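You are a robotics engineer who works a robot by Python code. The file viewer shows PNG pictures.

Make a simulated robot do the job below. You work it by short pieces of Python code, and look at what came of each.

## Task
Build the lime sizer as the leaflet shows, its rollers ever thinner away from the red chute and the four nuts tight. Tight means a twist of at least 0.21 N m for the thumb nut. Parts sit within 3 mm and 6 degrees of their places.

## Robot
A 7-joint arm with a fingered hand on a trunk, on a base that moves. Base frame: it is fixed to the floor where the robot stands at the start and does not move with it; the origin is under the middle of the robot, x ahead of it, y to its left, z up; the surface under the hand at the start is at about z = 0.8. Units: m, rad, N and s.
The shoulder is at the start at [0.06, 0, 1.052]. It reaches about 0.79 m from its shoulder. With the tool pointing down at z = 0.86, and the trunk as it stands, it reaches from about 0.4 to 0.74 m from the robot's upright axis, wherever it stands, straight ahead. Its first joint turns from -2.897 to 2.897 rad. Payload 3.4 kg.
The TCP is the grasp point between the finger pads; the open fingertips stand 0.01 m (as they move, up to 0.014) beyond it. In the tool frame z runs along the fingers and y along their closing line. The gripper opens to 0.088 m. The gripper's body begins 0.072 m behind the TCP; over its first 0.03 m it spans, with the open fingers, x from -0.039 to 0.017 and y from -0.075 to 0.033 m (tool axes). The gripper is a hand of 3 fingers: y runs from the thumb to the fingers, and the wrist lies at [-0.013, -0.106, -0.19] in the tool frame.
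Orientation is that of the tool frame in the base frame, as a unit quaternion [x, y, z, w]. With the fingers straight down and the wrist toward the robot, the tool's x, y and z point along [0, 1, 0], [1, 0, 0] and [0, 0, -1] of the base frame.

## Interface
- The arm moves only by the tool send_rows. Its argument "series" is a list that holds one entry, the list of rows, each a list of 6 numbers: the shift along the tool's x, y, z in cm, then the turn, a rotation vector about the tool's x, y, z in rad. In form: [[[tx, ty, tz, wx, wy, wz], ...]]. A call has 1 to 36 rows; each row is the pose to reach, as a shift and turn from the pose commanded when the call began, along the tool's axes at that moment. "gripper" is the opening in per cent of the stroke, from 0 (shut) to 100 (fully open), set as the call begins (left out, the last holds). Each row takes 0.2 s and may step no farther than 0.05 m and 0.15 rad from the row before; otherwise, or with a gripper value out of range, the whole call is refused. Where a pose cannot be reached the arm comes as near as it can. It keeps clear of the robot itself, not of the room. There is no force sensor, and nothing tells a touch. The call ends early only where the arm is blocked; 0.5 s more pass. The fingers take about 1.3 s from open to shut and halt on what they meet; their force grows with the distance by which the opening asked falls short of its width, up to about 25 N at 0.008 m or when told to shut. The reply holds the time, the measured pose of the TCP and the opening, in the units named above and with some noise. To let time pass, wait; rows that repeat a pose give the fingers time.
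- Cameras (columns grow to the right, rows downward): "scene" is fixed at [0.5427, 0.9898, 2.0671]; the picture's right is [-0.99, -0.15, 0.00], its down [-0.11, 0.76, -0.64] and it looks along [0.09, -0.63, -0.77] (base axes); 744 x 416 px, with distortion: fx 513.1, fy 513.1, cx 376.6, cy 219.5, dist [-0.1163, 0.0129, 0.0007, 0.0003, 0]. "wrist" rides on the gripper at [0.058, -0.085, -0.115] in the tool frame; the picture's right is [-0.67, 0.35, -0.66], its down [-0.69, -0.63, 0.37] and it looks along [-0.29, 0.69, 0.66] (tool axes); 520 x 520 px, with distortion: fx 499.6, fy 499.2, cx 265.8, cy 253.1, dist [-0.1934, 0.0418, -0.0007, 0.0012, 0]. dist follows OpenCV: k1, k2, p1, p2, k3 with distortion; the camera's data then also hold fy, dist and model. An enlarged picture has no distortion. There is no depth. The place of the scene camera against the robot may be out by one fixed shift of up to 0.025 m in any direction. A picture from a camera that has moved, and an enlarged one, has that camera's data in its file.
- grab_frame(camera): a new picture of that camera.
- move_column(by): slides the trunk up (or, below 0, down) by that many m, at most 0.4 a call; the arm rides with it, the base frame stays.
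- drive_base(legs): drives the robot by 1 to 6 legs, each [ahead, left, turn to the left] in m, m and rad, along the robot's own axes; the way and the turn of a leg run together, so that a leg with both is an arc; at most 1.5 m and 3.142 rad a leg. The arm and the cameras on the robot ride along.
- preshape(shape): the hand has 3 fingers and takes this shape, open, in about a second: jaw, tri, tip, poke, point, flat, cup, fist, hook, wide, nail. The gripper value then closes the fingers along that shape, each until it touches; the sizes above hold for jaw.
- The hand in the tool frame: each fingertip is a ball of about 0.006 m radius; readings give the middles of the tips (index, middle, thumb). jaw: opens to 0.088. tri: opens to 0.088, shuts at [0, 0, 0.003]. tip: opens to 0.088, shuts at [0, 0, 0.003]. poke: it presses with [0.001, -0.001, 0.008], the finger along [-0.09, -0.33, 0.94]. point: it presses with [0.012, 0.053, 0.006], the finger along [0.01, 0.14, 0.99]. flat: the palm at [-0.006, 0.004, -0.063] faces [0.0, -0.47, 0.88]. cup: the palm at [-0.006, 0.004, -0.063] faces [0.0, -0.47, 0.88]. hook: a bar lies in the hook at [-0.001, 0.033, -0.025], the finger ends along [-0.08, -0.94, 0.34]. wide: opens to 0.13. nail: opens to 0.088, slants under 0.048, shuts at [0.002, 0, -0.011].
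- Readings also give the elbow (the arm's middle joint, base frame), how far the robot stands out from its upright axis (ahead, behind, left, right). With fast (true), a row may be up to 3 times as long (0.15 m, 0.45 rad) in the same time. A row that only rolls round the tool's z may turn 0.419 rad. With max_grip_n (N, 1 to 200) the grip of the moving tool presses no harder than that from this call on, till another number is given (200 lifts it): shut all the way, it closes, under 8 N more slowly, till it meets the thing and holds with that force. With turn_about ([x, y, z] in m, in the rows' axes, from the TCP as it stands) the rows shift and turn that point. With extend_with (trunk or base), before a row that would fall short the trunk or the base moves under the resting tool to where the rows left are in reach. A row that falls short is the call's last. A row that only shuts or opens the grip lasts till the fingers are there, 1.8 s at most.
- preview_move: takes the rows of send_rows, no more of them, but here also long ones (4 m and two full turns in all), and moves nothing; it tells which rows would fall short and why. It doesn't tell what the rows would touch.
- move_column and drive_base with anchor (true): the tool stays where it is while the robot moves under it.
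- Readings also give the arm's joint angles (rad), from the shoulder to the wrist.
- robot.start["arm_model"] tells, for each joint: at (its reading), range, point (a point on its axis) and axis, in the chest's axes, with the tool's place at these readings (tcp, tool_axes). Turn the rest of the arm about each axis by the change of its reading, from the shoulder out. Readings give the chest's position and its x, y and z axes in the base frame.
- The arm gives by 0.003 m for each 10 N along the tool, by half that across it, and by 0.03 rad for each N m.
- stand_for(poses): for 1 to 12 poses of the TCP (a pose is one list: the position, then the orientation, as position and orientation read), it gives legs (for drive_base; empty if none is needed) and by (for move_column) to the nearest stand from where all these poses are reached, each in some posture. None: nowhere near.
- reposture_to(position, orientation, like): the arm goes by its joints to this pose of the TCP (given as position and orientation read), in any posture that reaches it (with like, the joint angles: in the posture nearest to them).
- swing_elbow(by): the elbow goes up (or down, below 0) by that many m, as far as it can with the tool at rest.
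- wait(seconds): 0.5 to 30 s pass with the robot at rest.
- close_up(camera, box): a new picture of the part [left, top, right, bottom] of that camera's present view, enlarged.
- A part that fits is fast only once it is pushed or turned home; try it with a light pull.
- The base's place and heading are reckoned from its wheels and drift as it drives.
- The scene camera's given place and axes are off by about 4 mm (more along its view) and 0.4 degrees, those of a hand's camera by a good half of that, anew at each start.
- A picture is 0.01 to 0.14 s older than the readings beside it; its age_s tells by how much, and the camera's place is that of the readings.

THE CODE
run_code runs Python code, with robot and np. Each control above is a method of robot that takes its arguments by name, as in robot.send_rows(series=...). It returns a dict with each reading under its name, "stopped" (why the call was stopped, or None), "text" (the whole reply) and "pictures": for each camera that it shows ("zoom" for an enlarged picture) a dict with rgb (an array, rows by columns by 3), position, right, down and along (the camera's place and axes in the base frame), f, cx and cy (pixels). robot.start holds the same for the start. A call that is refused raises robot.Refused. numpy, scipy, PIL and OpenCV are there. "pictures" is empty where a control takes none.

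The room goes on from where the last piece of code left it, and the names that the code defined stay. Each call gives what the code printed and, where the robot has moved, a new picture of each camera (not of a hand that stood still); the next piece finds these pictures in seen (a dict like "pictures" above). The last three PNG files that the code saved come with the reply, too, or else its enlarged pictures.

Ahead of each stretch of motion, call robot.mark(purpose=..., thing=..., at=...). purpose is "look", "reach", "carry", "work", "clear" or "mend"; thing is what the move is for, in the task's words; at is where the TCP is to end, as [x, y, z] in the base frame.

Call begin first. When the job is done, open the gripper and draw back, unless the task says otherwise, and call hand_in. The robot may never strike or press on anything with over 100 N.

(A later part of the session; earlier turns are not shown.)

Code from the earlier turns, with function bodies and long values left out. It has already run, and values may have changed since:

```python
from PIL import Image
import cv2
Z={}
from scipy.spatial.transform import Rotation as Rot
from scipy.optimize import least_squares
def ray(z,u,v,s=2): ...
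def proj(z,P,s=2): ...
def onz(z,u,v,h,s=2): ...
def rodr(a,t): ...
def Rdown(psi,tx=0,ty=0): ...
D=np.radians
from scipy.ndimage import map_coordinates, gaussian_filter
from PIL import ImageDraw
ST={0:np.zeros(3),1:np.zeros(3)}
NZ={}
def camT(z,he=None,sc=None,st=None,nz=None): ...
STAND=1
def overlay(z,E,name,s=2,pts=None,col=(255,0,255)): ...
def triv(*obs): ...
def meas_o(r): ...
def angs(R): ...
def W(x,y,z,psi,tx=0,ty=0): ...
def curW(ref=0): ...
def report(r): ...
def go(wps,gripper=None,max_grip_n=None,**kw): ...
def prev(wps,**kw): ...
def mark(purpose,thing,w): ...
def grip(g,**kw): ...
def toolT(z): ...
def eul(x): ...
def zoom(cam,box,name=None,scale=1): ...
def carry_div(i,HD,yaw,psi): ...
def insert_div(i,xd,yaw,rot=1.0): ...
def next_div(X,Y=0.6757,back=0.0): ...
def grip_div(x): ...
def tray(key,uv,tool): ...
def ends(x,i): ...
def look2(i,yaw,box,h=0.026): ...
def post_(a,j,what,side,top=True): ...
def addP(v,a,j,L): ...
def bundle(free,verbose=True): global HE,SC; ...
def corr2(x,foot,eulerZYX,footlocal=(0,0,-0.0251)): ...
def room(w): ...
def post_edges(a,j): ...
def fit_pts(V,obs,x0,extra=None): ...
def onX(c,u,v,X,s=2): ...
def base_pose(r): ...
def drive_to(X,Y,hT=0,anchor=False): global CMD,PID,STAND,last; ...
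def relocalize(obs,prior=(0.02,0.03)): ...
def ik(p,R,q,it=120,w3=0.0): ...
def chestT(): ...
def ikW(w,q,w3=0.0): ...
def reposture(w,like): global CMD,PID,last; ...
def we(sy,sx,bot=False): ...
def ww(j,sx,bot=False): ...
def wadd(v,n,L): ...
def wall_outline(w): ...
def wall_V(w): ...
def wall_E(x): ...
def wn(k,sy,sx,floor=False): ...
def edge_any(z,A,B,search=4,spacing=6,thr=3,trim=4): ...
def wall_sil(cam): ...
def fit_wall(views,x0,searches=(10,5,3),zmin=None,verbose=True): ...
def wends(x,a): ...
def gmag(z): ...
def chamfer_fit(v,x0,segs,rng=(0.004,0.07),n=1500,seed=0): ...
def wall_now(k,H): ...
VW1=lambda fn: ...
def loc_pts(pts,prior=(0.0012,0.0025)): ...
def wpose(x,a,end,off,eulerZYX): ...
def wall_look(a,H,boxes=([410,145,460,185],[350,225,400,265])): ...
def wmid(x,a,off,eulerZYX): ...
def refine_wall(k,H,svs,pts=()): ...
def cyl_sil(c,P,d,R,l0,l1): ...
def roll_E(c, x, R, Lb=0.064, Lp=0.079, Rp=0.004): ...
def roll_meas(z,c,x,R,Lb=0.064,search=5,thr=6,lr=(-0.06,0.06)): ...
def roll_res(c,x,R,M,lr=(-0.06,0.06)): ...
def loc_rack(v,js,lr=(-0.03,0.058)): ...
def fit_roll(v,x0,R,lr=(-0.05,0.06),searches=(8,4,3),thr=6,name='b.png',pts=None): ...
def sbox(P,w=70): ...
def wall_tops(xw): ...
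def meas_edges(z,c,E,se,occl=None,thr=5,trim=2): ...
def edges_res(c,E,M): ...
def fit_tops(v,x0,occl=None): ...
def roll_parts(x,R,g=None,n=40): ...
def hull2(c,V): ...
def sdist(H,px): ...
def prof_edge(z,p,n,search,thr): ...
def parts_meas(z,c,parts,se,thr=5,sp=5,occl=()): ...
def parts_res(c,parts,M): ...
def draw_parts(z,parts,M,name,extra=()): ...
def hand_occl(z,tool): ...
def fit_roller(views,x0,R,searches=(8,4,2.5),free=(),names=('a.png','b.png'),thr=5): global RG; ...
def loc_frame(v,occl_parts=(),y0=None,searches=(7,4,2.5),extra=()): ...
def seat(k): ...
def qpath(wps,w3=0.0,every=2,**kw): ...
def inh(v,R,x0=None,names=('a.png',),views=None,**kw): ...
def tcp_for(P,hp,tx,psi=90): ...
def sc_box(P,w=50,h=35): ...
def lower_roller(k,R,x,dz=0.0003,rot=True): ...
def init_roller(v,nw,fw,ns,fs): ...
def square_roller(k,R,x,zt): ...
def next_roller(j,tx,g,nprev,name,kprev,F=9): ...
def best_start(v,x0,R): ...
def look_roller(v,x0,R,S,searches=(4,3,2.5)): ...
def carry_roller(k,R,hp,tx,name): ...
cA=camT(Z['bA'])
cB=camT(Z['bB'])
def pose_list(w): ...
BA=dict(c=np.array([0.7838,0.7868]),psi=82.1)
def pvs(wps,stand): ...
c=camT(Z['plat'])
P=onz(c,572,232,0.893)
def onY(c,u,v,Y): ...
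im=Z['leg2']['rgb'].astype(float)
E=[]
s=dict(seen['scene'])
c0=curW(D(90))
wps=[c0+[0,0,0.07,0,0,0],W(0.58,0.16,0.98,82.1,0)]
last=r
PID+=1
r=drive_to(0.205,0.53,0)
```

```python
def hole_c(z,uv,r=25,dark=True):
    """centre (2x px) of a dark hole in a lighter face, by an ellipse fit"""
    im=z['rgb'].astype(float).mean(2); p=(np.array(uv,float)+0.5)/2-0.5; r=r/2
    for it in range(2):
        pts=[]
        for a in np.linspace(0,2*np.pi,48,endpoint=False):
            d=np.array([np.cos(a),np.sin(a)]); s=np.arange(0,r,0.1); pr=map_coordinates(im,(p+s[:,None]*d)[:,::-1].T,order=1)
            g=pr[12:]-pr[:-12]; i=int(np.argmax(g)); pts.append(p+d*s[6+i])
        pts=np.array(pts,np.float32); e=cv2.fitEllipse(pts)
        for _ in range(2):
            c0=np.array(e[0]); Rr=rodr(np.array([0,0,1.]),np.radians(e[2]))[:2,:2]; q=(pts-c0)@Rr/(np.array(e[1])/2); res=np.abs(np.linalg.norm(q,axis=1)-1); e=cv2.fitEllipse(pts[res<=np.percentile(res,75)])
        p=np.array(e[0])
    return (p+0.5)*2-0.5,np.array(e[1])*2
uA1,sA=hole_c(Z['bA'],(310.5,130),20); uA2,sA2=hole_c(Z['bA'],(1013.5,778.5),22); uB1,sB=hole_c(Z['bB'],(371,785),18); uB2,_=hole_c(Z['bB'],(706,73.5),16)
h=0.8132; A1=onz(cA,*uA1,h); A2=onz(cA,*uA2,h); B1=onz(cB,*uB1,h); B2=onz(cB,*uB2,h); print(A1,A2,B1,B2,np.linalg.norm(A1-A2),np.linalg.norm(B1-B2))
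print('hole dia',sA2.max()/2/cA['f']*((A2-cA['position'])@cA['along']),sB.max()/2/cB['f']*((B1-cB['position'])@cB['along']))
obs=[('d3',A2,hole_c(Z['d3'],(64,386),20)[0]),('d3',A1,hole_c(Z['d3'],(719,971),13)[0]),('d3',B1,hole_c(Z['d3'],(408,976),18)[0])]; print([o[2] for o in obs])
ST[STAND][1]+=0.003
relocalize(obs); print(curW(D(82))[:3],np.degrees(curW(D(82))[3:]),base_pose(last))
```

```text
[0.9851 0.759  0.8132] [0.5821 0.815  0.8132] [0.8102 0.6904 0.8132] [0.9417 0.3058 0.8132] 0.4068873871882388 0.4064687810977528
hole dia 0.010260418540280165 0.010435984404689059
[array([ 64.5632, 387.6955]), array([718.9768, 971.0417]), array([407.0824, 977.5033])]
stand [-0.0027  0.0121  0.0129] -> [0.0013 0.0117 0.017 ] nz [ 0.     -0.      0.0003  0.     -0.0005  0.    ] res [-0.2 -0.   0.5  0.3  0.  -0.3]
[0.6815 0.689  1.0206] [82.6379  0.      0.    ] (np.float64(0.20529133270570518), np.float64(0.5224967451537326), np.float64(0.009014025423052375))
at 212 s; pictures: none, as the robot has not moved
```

```python
def bar_pose(H1,H2):
    d=H1-H2; return np.r_[(H1+H2)/2,np.arctan2(d[1],d[0]),0,0]   # centre of top face, yaw, pitch, roll
BG=dict(L=0.434,Wd=0.024,T=0.008,Lh=0.4064,Rh=0.0051)
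def bar_R(x): return Rot.from_euler('ZYX',[x[3],-x[4],x[5]]).as_matrix()
def bar_pts(x,P): return np.atleast_2d(P)@bar_R(x).T+x[:3]
def bar_V(x): return bar_pts(x,np.array([[a*BG['L']/2,b*BG['Wd']/2,-c*BG['T']] for a in(1,-1) for b in(1,-1) for c in(0,1)]))
def bar_holes(x,z=0): return bar_pts(x,np.array([[BG['Lh']/2,0,z],[-BG['Lh']/2,0,z]]))
def bar_E(x):
    V=bar_V(x); E=[(V[i],V[j]) for i,j in[(0,4),(2,6),(0,2),(4,6),(1,5),(3,7)]]
    a=np.linspace(0,2*np.pi,17)
    for s in(1,-1):
        Q=bar_pts(x,np.c_[s*BG['Lh']/2+BG['Rh']*np.cos(a),BG['Rh']*np.sin(a),0*a]); E+=list(zip(Q[:-1],Q[1:]))
    return E
xA=bar_pose(A2,A1); xB=bar_pose(B1,B2); print(xA,np.degrees(xA[3]),xB,np.degrees(xB[3]))
psiA=np.degrees(xA[3])-90
wgA=W(*(xA[:2]+0.001*Rdown(D(psiA))[:2,0]),0.813,psiA)
wps=[wgA+[-0.01,-0.01,0.07,0,0,0],wgA+[0,0,0.017,0,0,0]]
prev(wps,end=0.008)
go(wps,gripper=42,end=0.008,blend=0.04)
Z['pA']=zoom('wrist',[0,0,520,520]); overlay(Z['pA'],bar_E(xA),'a.png')
Z['pAs']=zoom('scene',[180,270,310,380]); overlay(Z['pAs'],bar_E(xA),'b.png')
```

```text
[0.7836 0.787  0.8132 3.0035 0.     0.    ] 172.08507493466766 [0.876  0.4981 0.8132 1.9002 0.     0.    ] 108.87207250836748
9 rows: every row is in reach
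fingertips at the last pose, as now bent (base frame): [[1.045, 0.398, 0.827], [1.057, 0.39, 0.827], [1.025, 0.359, 0.827]]
9 rows
t 214.5 stopped None meas [0.7832 0.7875 0.8282] [82.17 -0.14 -0.08] cmd [0.7826 0.7871 0.83  ] [82.09  0.    0.  ] gap 0.0362 q [-0.265, 1.196, 0.03, 0.937, 0.761, 0.873, -1.618] trunk 0.025
cam in tool [ 0.0594 -0.0845 -0.114 ] [ 0.0018  0.0001 -0.0023]
at 215 s; pictures: scene, wrist, a.png, b.png
```

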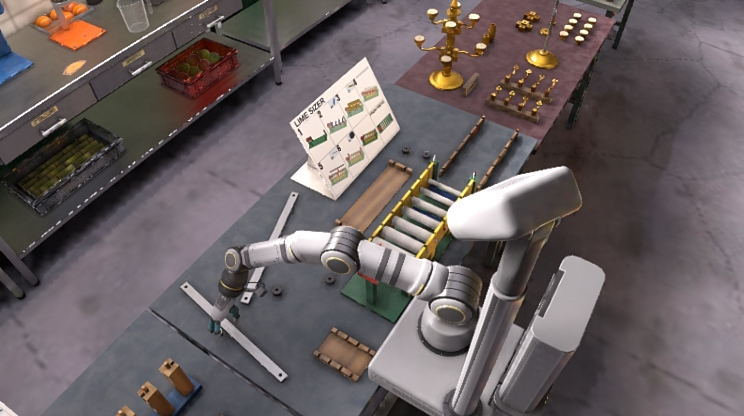

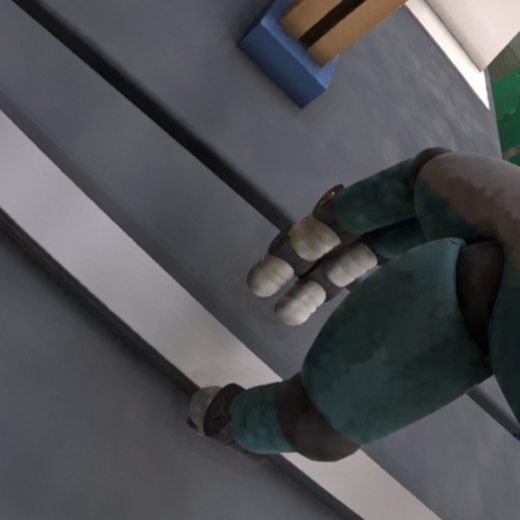

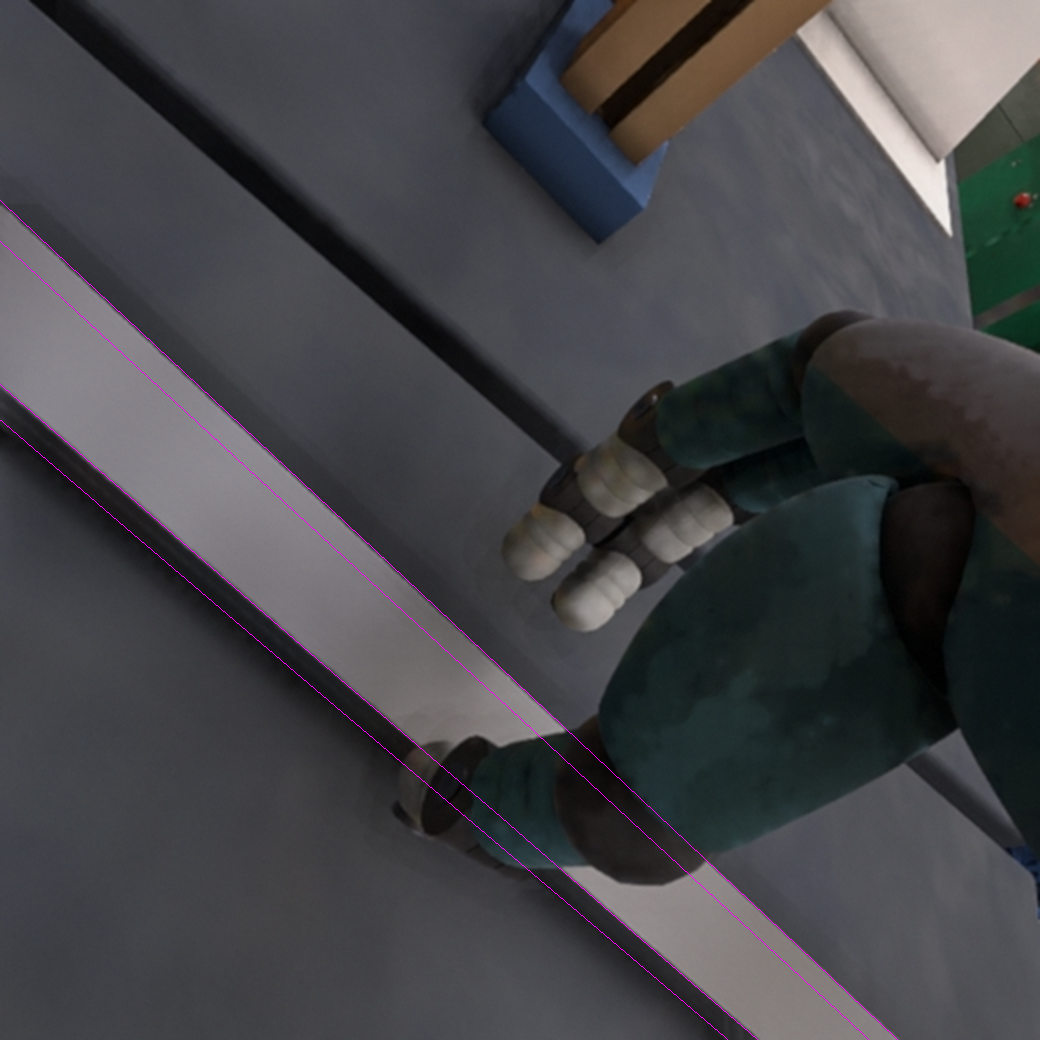

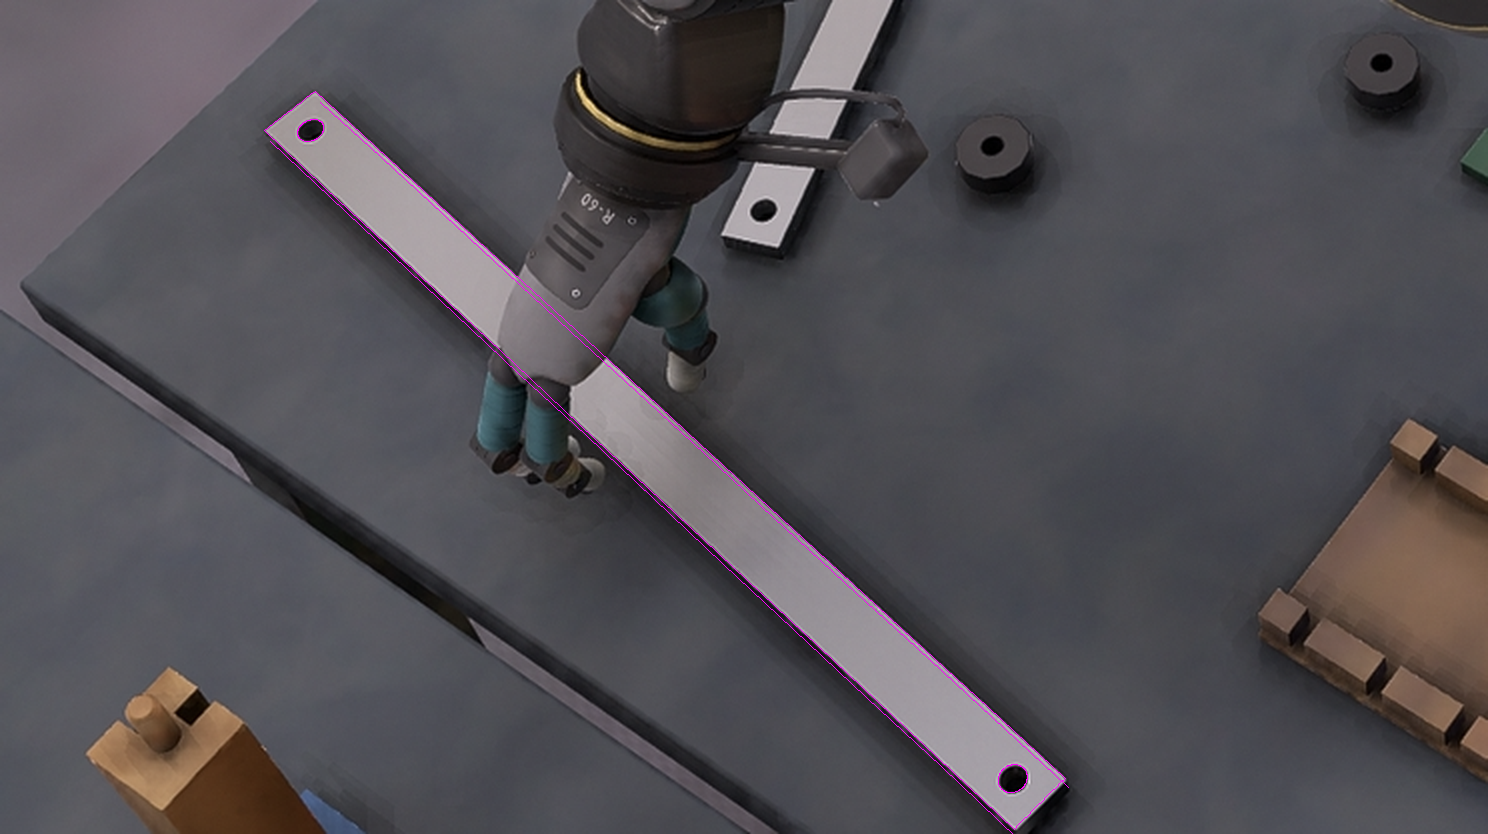

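```python
def bar_lines(x):
    V=bar_V(x); return [(V[0],V[4]),(V[2],V[6])]
def seg(A,B,n=8): 
    P=np.linspace(A,B,n+1); return list(zip(P[:-1],P[1:]))
def loc_bar(v,x,searches=(6,3,2.5)):
    z=Z[v]; y=np.zeros(6); E=[s for e in bar_lines(x) for s in seg(*e)]
    for se in searches:
        M=meas_edges(z,camT(z,nz=y),E,se,thr=8)
        s=least_squares(lambda y: np.r_[edges_res(camT(z,nz=y),E,M),y/np.r_[[0.0015]*3,[0.003]*3]],y,x_scale=1e-3,loss='cauchy'); y=s.x
    NZ[z['pid']]=y; p,R=toolT(z); cw_=curW(angs(R)[0]); print('nz',y,'rms',np.sqrt(np.mean(s.fun**2)).round(2),len(s.fun),'tool',p,np.degrees(angs(R)).round(2),'tool-cmd',p-cw_[:3],'bar in tool',R.T@(x[:3]-p))
loc_bar('pA',xA); print(last['fingertips'])
```

```text
nz [-0.0001 -0.0008  0.0014  0.0004  0.0002 -0.0014] rms 0.26 170 tool [0.7823 0.7887 0.8287] [82.24 -0.2  -0.12] tool-cmd [-0.0003  0.0016 -0.0013] bar in tool [-0.0015 -0.0016  0.0155]
[[0.005, 0.0242, 0.0031], [-0.0106, 0.0239, 0.0034], [0.0, -0.0248, 0.0026]]
at 215 s; pictures: none, as the robot has not moved
```

```python
wg=W(0.7828,0.7864,0.8141,82.0)
go([wg],start=0.008,end=0.004)
grip(0,max_grip_n=15); print(last['fingertips'])
Z['gA']=zoom('wrist',[0,0,520,520]); loc_bar('gA',xA); overlay(Z['gA'],bar_E(xA),'a.png')
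Z['gAz']=zoom('wrist',[170,240,370,440],'b.png',2)
```

```text
3 rows
t 215.7 stopped None meas [0.784  0.7862 0.8139] [82.17 -0.14 -0.08] cmd [0.7828 0.7864 0.8141] [82.  0.  0.] gap 0.0362 q [-0.262, 1.241, 0.037, 0.908, 0.761, 0.86, -1.628] trunk 0.025
t 217.1 stopped None meas [0.7839 0.7859 0.8142] [82.17 -0.14 -0.08] cmd [0.7828 0.7864 0.8141] [82.  0.  0.] gap 0.0197 q [-0.26, 1.237, 0.038, 0.911, 0.761, 0.86, -1.63] trunk 0.025
[[0.0047, 0.0151, 0.0042], [-0.0087, 0.0159, 0.0036], [0.0001, -0.0178, 0.0017]]
cam in tool [ 0.0602 -0.0844 -0.1147] [ 0.0018  0.0003 -0.0023]
nz [ 0.0001  0.0005 -0.0002 -0.0001  0.0006 -0.0014] rms 0.22 184 tool [0.7825 0.7886 0.8138] [82.23 -0.18 -0.11] tool-cmd [-0.0003  0.0022 -0.0003] bar in tool [-0.0013 -0.0015  0.0006]
at 217 s; pictures: scene, wrist, a.png, b.png
```

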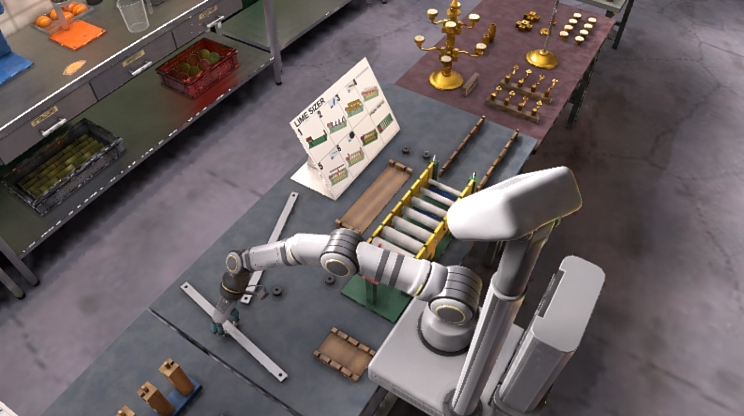

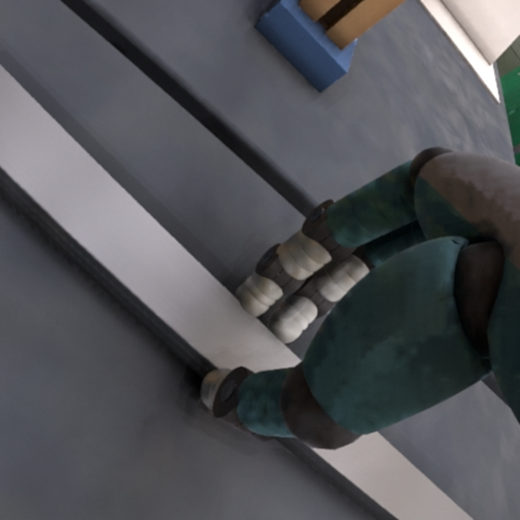

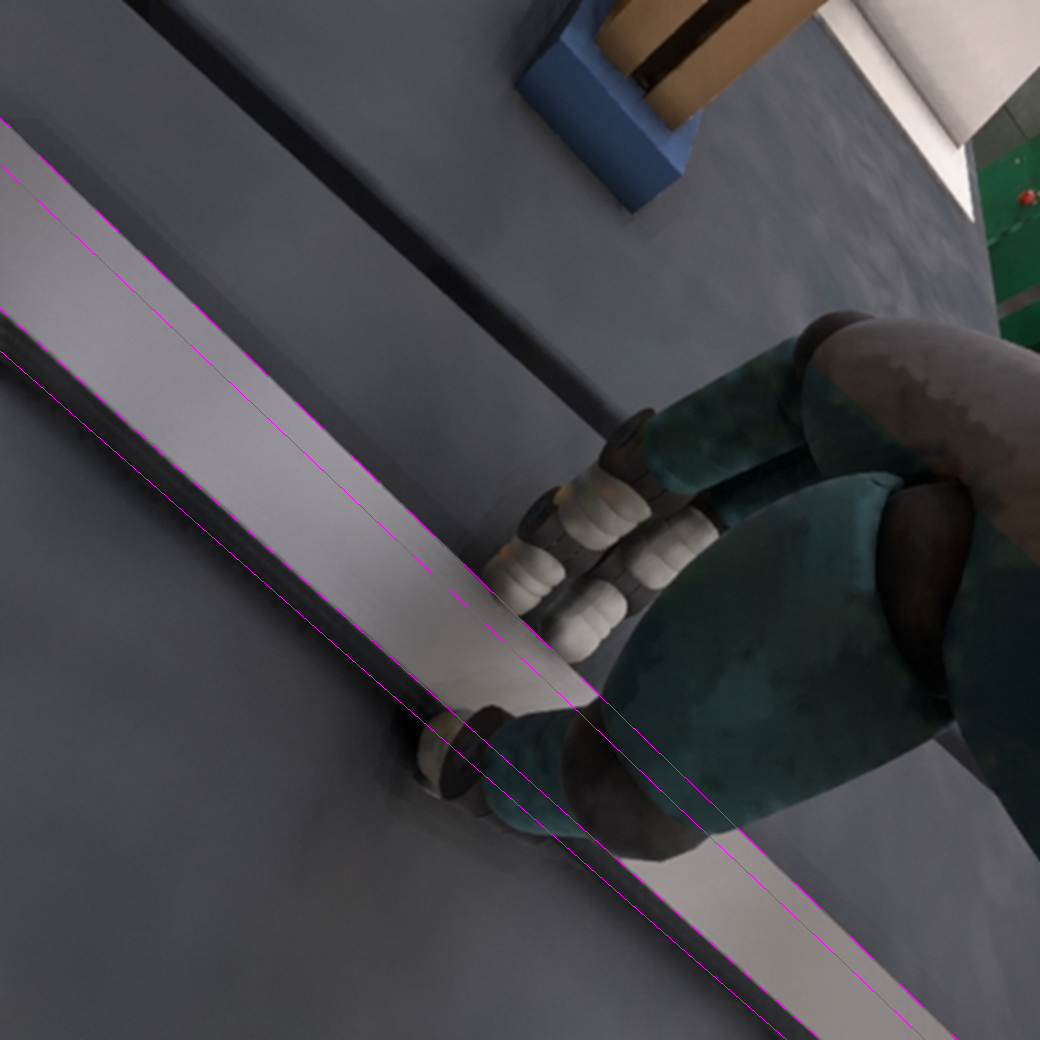

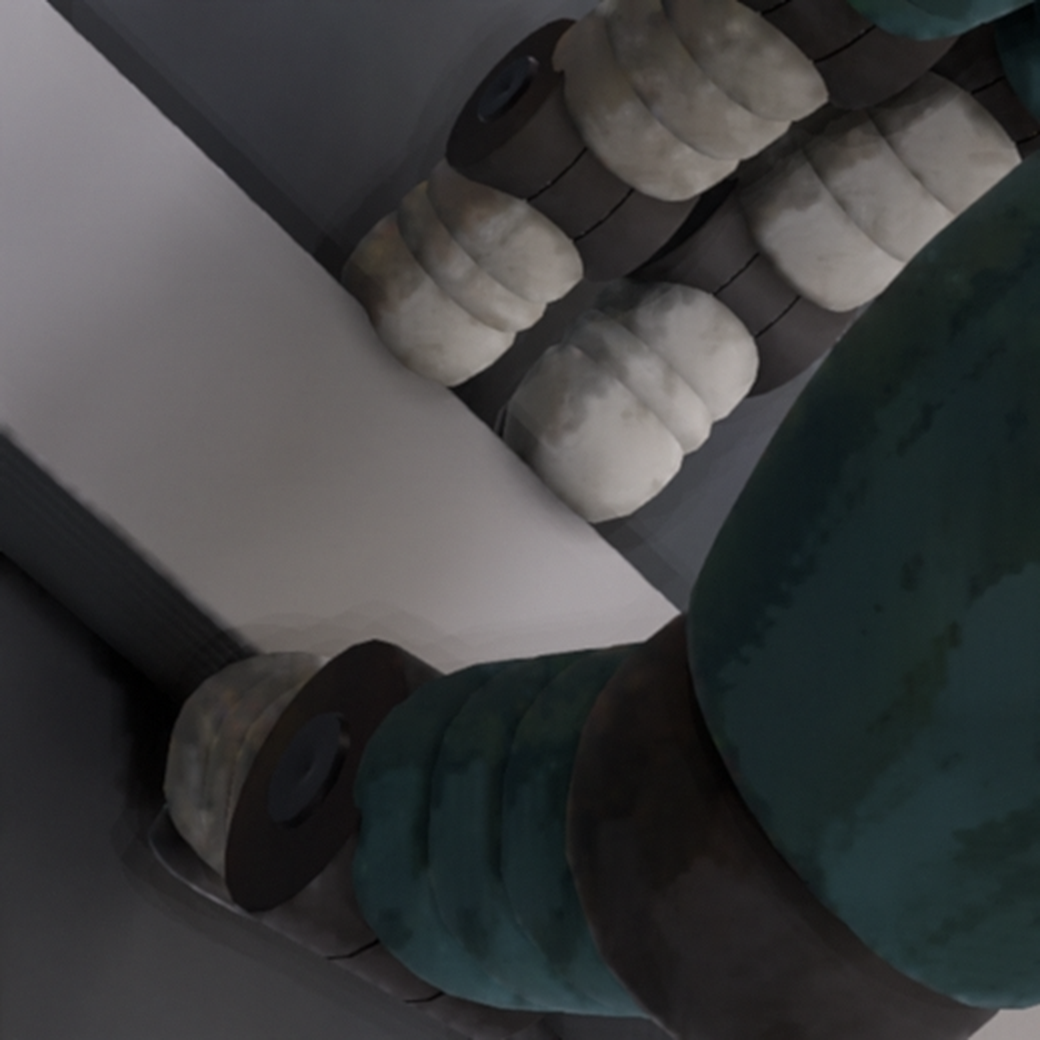

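```python
mark('carry','first grey bar',W(0.436,0.2264,0.94,0))
go([wg+[-0.002,0,0.03,0,0,0]],start=0.004,end=0.008,step=0.01); print(last['fingertips'])
def fit_bar(vw,vs,x0,holes=(),searches=(8,4,2.5),prior=(0.01,0.1),occl=(),name=True):
    """wrist: long top edges; scene: list of (view, sign, uv) hole centres"""
    z=Z[vw]; c=camT(z); x0=np.array(x0,float); x=x0.copy(); Ef=lambda y:[s for e in bar_lines(y) for s in seg(*e)]
    for se in searches:
        M=meas_edges(z,c,Ef(x),se,thr=8,occl=list(occl) or None)
        def f(y):
            H=bar_holes(y); return np.concatenate([edges_res(c,Ef(y),M)]+[(proj(camT(Z[v]),H[0 if s>0 else 1])[0]-uv)/(0.5*Z[v]['f']/2000) for v,s,uv in holes]+[(y-x0)/np.r_[[prior[0]]*3,[prior[1]]*2,0.03]])
        s=least_squares(f,x,x_scale=1e-3,loss='cauchy' if se<5 else 'soft_l1'); x=s.x
    p,R=toolT(z); cov=np.linalg.inv(s.jac.T@s.jac)
    print('bar',x[:3],np.degrees(x[3:]).round(2),'rms',np.sqrt(np.mean(s.fun**2)).round(2),len(s.fun),'sd',np.sqrt(np.diag(cov)),'in hand',R.T@(x[:3]-p),R.T@bar_R(x)[:,0])
    if name:
        overlay(z,bar_E(x),'a.png',pts=[(p+0.5)*2-0.5 for i,px in M for p in px])
        if vs: overlay(Z[vs],bar_E(x),'b.png')
    return x
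Z['lA']=zoom('wrist',[0,0,520,520]); Z['lAs']=zoom('scene',[175,265,310,380])
x0=xA+[-0.002,0,0.029,0,0,0]
xb=fit_bar('lA','lAs',x0,searches=(12,6,3))
```

```text
5 rows
t 218.8 stopped None meas [0.7819 0.7871 0.8428] [82.17 -0.14 -0.08] cmd [0.7808 0.7864 0.8441] [82.  0.  0.] gap 0.0003 q [-0.264, 1.148, 0.037, 0.976, 0.75, 0.876, -1.604] trunk 0.025
[[0.0051, 0.0058, 0.0034], [-0.0087, 0.0065, 0.0034], [0.0005, -0.0072, 0.0021]]
cam in tool [ 0.0605 -0.0847 -0.1154] [ 0.0007 -0.0007 -0.0016]
bar [0.7819 0.7907 0.8445] [173.78  -1.05   0.01] rms 0.24 101 sd [0.01   0.0062 0.0094 0.0587 0.0901 0.03  ] in hand [-0.0016  0.0021 -0.0013] [ 0.9995 -0.0264  0.0165]
at 219 s; pictures: scene, wrist, a.png, b.png
```

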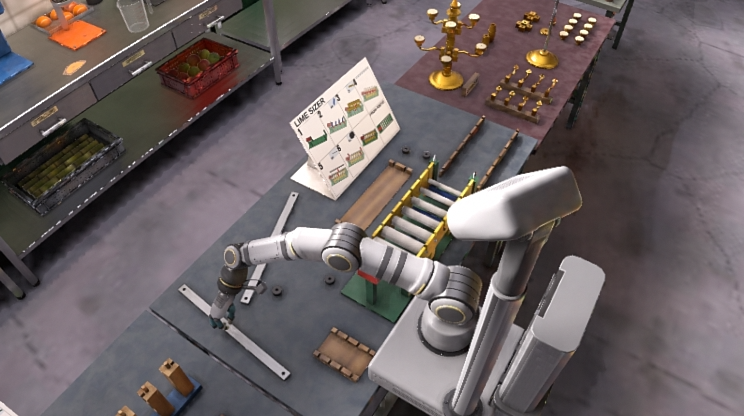

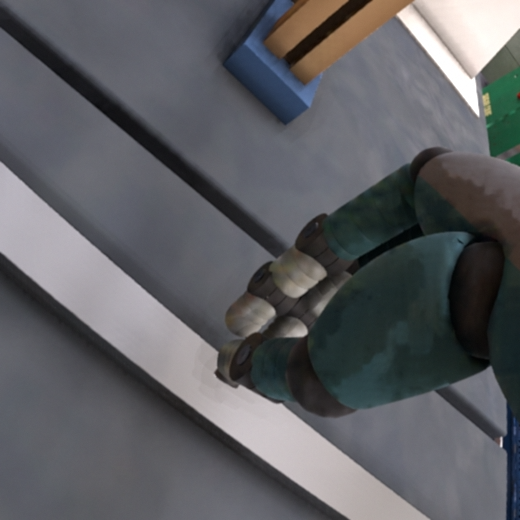

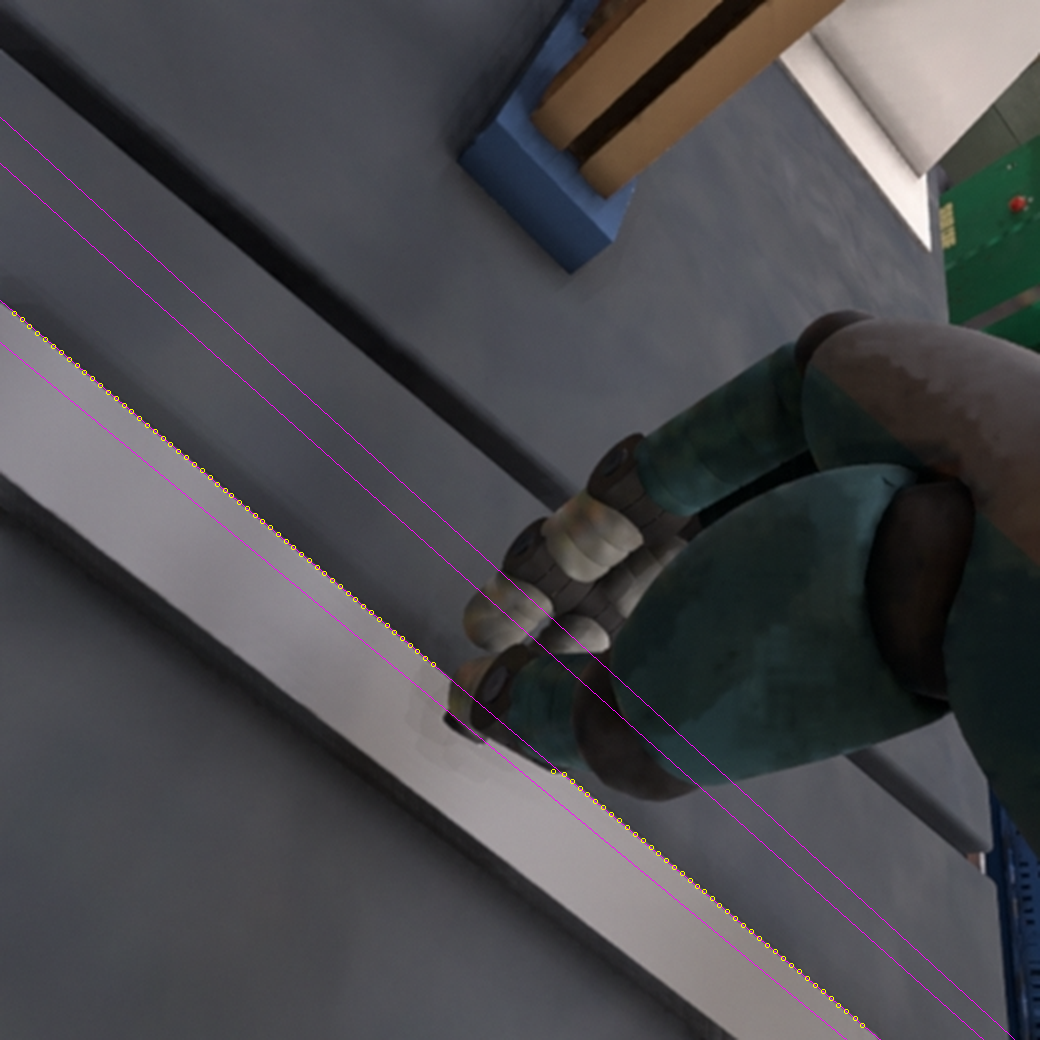

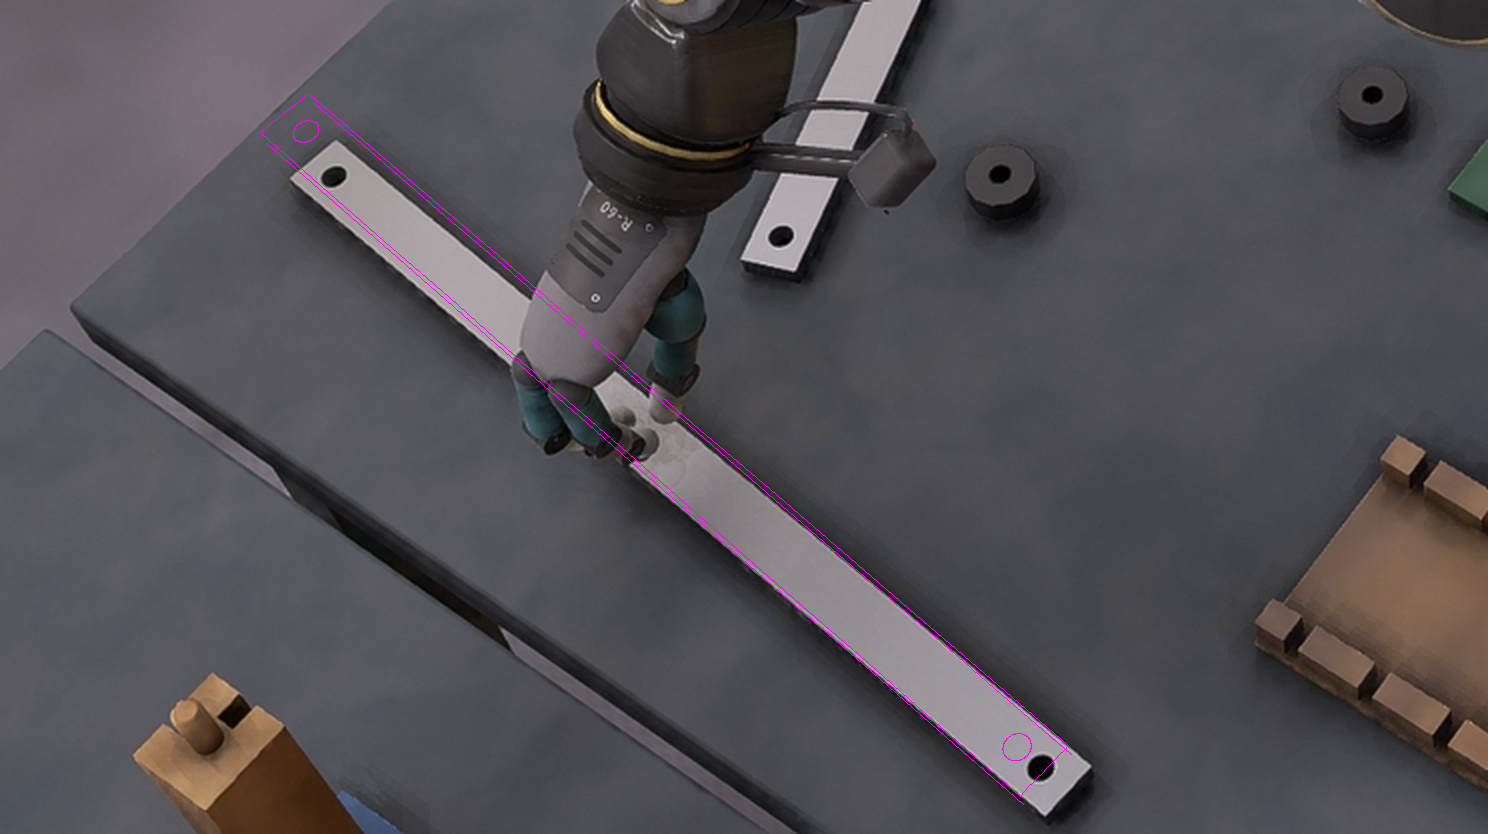

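```python
c=camT(Z['lAs']); A1=onz(c,*hole_c(Z['lAs'],(334,176),20)[0],0.8132); A2=onz(c,*hole_c(Z['lAs'],(1041,767),22)[0],0.8132); xA=bar_pose(A2,A1); print(xA,np.degrees(xA[3]),np.linalg.norm(A1-A2))
loc_bar('lA',xA)
def ball(P,r=0.006):
    a=np.linspace(0,2*np.pi,25); return a
def draw_tips(v,tips,name,extra=()):
    z=Z[v]; c=camT(z); p,R=toolT(z); im=Image.fromarray(z['rgb']); im=im.resize((im.width*2,im.height*2),Image.LANCZOS); d=ImageDraw.Draw(im)
    for t in tips:
        P=p+R@np.array(t); uv=proj(c,P)[0]; rr=0.006*z['f']*2/((P-c['position'])@c['along']); d.ellipse([uv[0]-rr,uv[1]-rr,uv[0]+rr,uv[1]+rr],outline=(255,0,255)); d.ellipse([uv[0]-2,uv[1]-2,uv[0]+2,uv[1]+2],fill=(255,0,255))
    for e in extra: d.line([tuple(q) for q in proj(c,np.array(e))],fill=(0,255,255))
    im.save(name)
draw_tips('gAz',[[0.0047,0.0151,0.0042],[-0.0087,0.0159,0.0036],[0.0001,-0.0178,0.0017]],'a.png')
Z['tips']=zoom('wrist',[190,260,350,420]); draw_tips('tips',last['fingertips'],'b.png')
Z['tipss']=zoom('scene',[205,305,245,335],'c.png',2)
```

```text
[0.7814 0.7877 0.8132 3.0448 0.     0.    ] 174.4526063038899 0.4068919385487337
nz [ 0.      0.0003  0.0003  0.0001 -0.0001 -0.0004] rms 0.08 188 tool [0.7801 0.7892 0.8435] [82.25 -0.12 -0.11] tool-cmd [-0.0007  0.0028 -0.0006] bar in tool [-0.0014 -0.0014  0.0303]
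at 219 s; pictures: a.png, b.png, c.png
```

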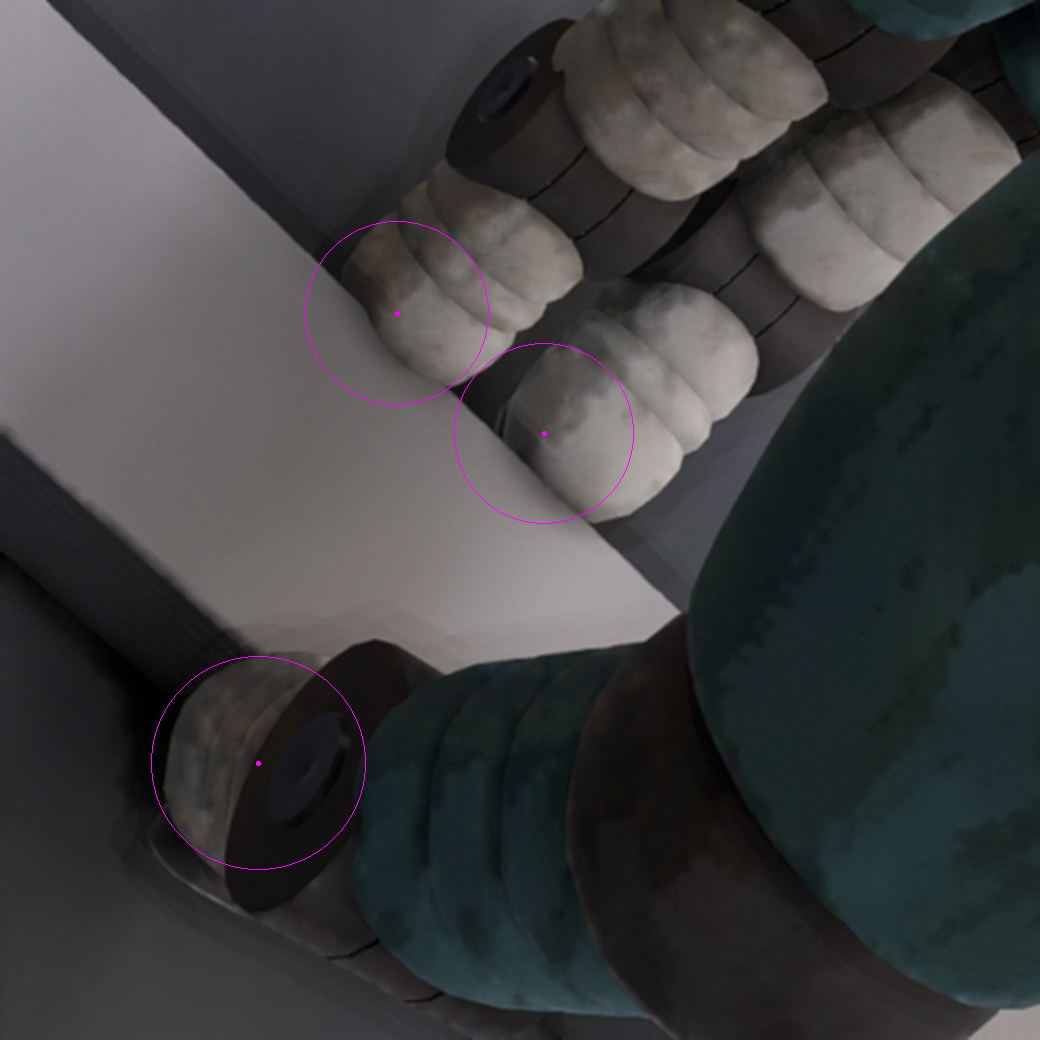

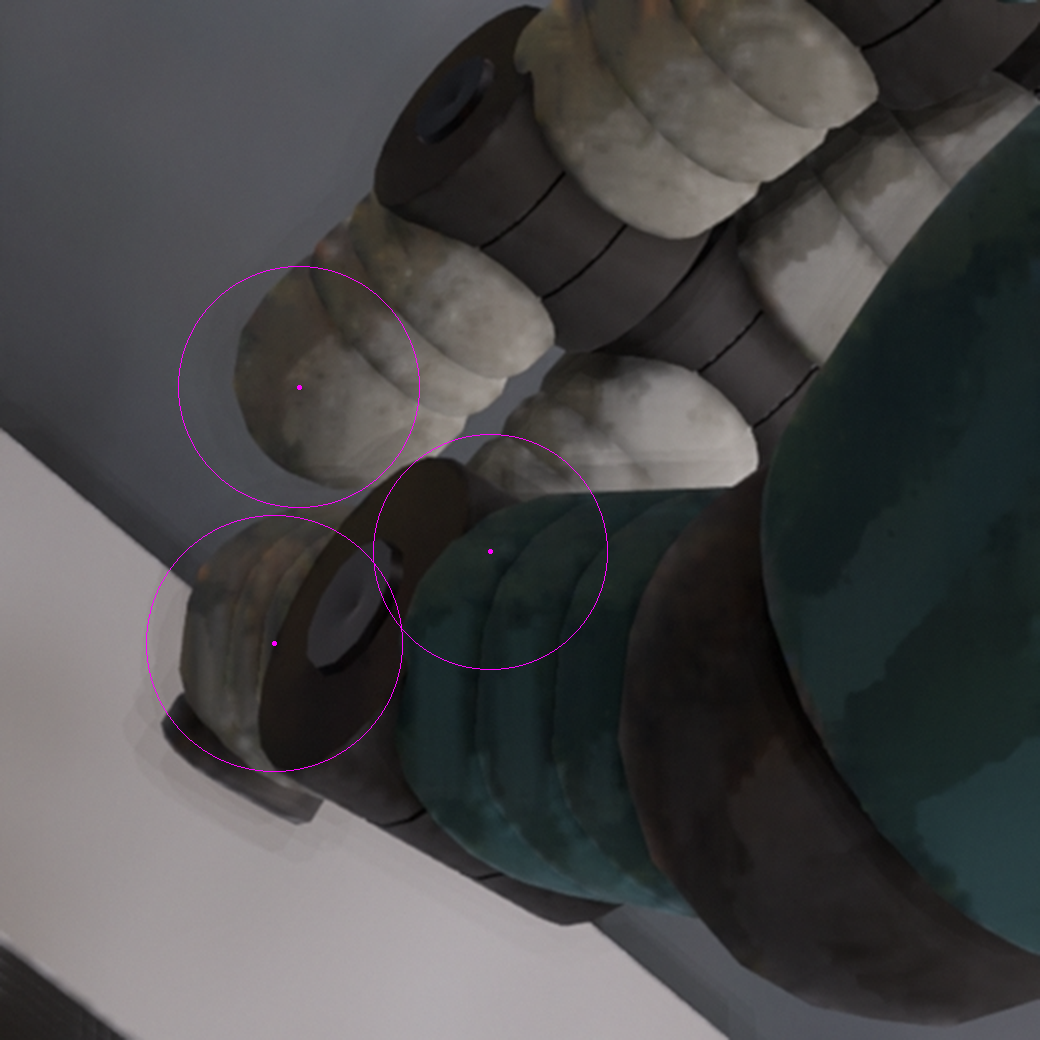

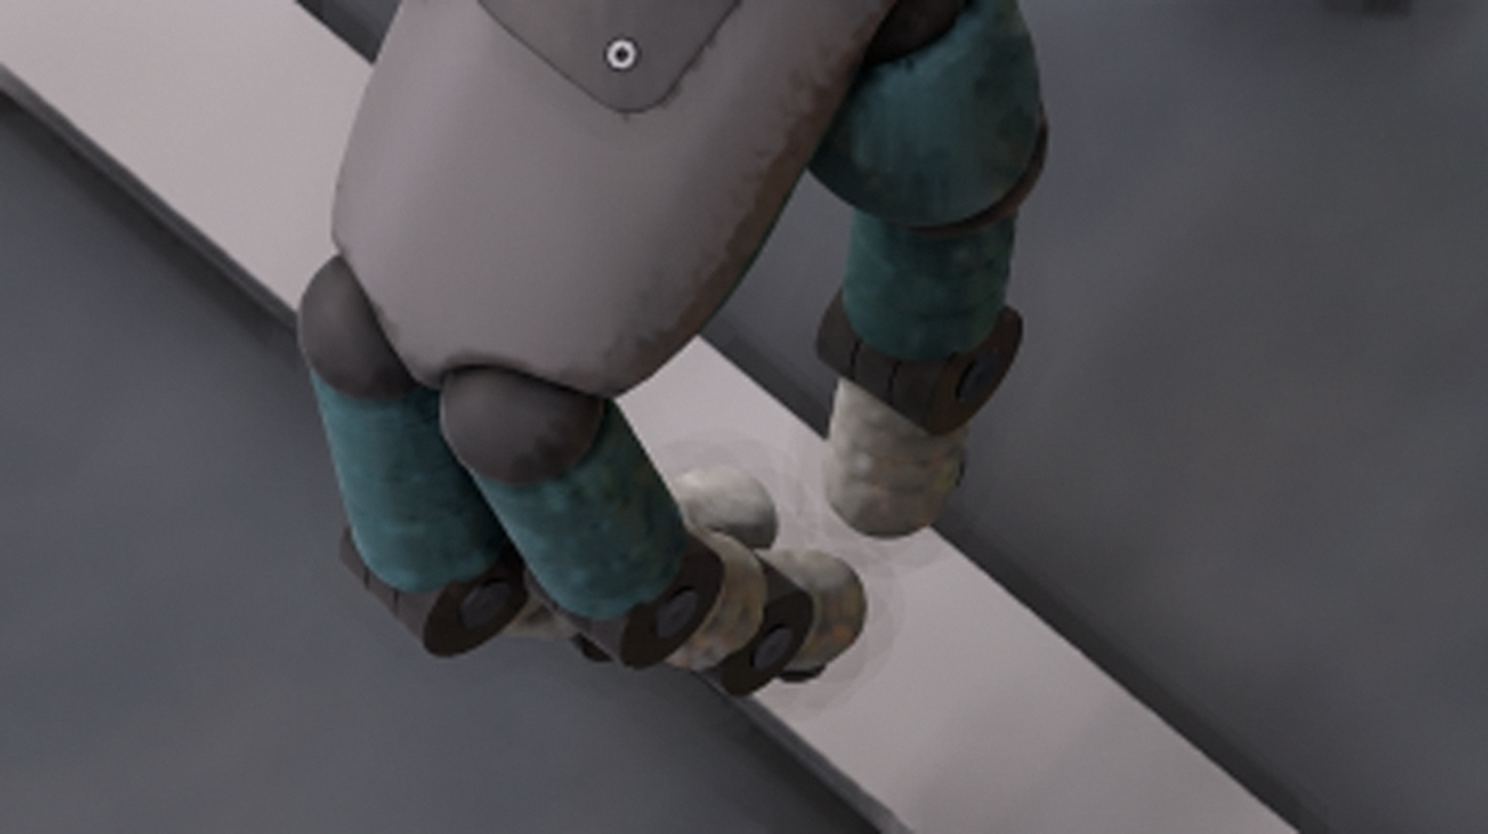

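```python
p,R=toolT(Z['tips'])
for nm,a,b in [('index',(343,380),(822,603)),('thumb',(300,640),(886,482))]:
    P=triv(('tips',a),('tipss',b)); P=P[0] if isinstance(P,tuple) else P; print(nm,R.T@(P-p))
print(last['fingertips'])
c=camT(Z['tips'])
# thumb nail corners, assuming the nail is symmetric about the thumb's x
for uv in [(163,728),(305,822)]:
    o,d=ray(c,*uv); o=R.T@(o-p); d=R.T@d
    print([ (o+d*(xx-o[0])/d[0]).round(4) for xx in(0.004,-0.004,0.003,-0.003)])
im=Image.fromarray(Z['tipss']['rgb']).resize((1488,834),Image.LANCZOS); d=ImageDraw.Draw(im); cs=camT(Z['tipss'])
for t in last['fingertips']:
    P=p+R@np.array(t); uv=proj(cs,P)[0]; rr=0.006*cs['f']*2/((P-cs['position'])@cs['along']); d.ellipse([uv[0]-rr,uv[1]-rr,uv[0]+rr,uv[1]+rr],outline=(255,0,255))
im.save('a.png')
print([k for k in Z if Z[k]['cam']=='scene'])
```

```text
index [0.0055 0.0051 0.0003]
thumb [ 0.0006 -0.0075  0.0002]
[[0.0051, 0.0058, 0.0034], [-0.0087, 0.0065, 0.0034], [0.0005, -0.0072, 0.0021]]
[array([ 0.004 , -0.0151,  0.0011]), array([-0.004 , -0.0046,  0.0184]), array([ 0.003 , -0.0138,  0.0033]), array([-0.003 , -0.0059,  0.0163])]
[array([ 0.004 , -0.0238, -0.0148]), array([-0.004 , -0.0145,  0.0001]), array([ 0.003 , -0.0226, -0.0129]), array([-0.003 , -0.0157, -0.0017])]
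['l1', 'l2', 'b1', 'b2', 'r', 'd', 'bars', 'y', 'rob', 'und', 'hand', 'rb', 'g0s', 'g1s', 's4s', 't', 'hs', 't2', 'ds20', 'sA', 'dall', 'yA', 'yB', 'whs', 'ws36', 'e1', 'e0', 'w1in', 'e2', 'rr', 'walls', 'h1s', 's1s', 'p2s', 'h2s', 's2s', 'h3s', 's3s', 'h4s', 'h5s', 'h5bs', 'm5s', 's5s', 'h6s', 's6s', 'h7s', 's7s', 'bA', 'bB', 'bBe', 'nz34', 'plat', 'leg', 'leg2', 'd3s', 'pAs', 'lAs', 'tipss']
at 219 s; pictures: a.png
```

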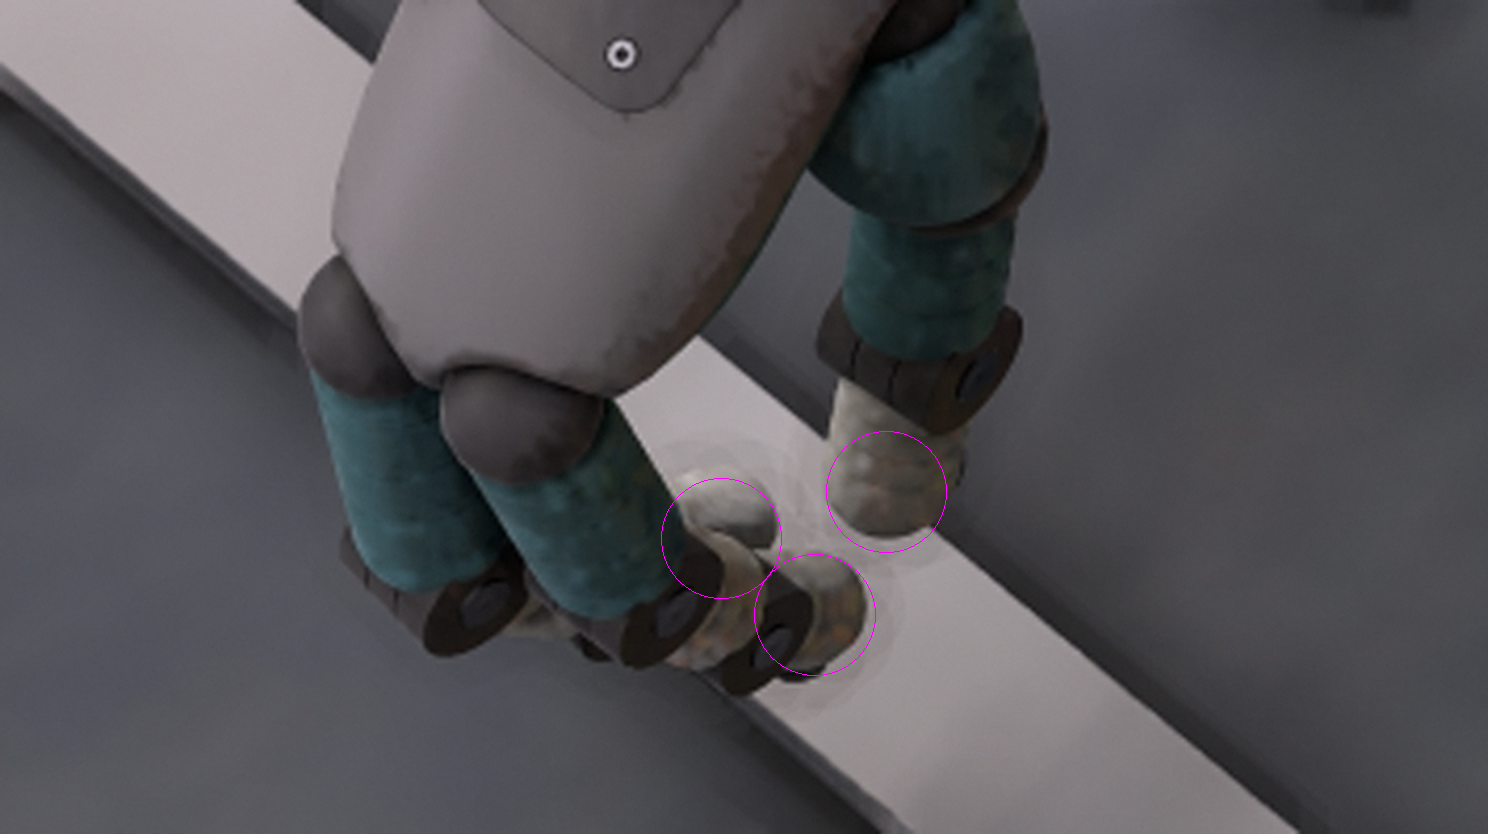

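```python
wg=W(0.7805,0.7866,0.8110,84.4,-3)
mark('mend','first grey bar',wg)
go([wg+[0,0,0.022,0,0,0],wg],gripper=40,start=0.003,end=0.004,step=0.008,blend=0.004); print(last['fingertips'])
Z['gA2']=zoom('wrist',[0,0,520,520]); loc_bar('gA2',xA); overlay(Z['gA2'],bar_E(xA),'a.png')
```

```text
6 rows
t 220.4 stopped None meas [0.7798 0.7879 0.8118] [84.28 -2.98 -0.01] cmd [0.7805 0.7866 0.811 ] [84.4 -3.   0. ] gap 0.0343 q [-0.22, 1.248, 0.091, 0.923, 0.775, 0.869, -1.712] trunk 0.025
[[0.0051, 0.0243, 0.0034], [-0.0094, 0.0246, 0.0028], [-0.0005, -0.0245, 0.0037]]
cam in tool [ 0.0591 -0.0846 -0.115 ] [ 0.003   0.0007 -0.0043]
nz [-0.0001 -0.0006 -0.0003  0.0001  0.0007 -0.0014] rms 0.27 175 tool [0.7792 0.7893 0.8118] [84.45 -3.05 -0.12] tool-cmd [-0.0013  0.0027  0.0008] bar in tool [-0.0024 -0.0014 -0.0015]
at 220 s; pictures: scene, wrist, a.png
```

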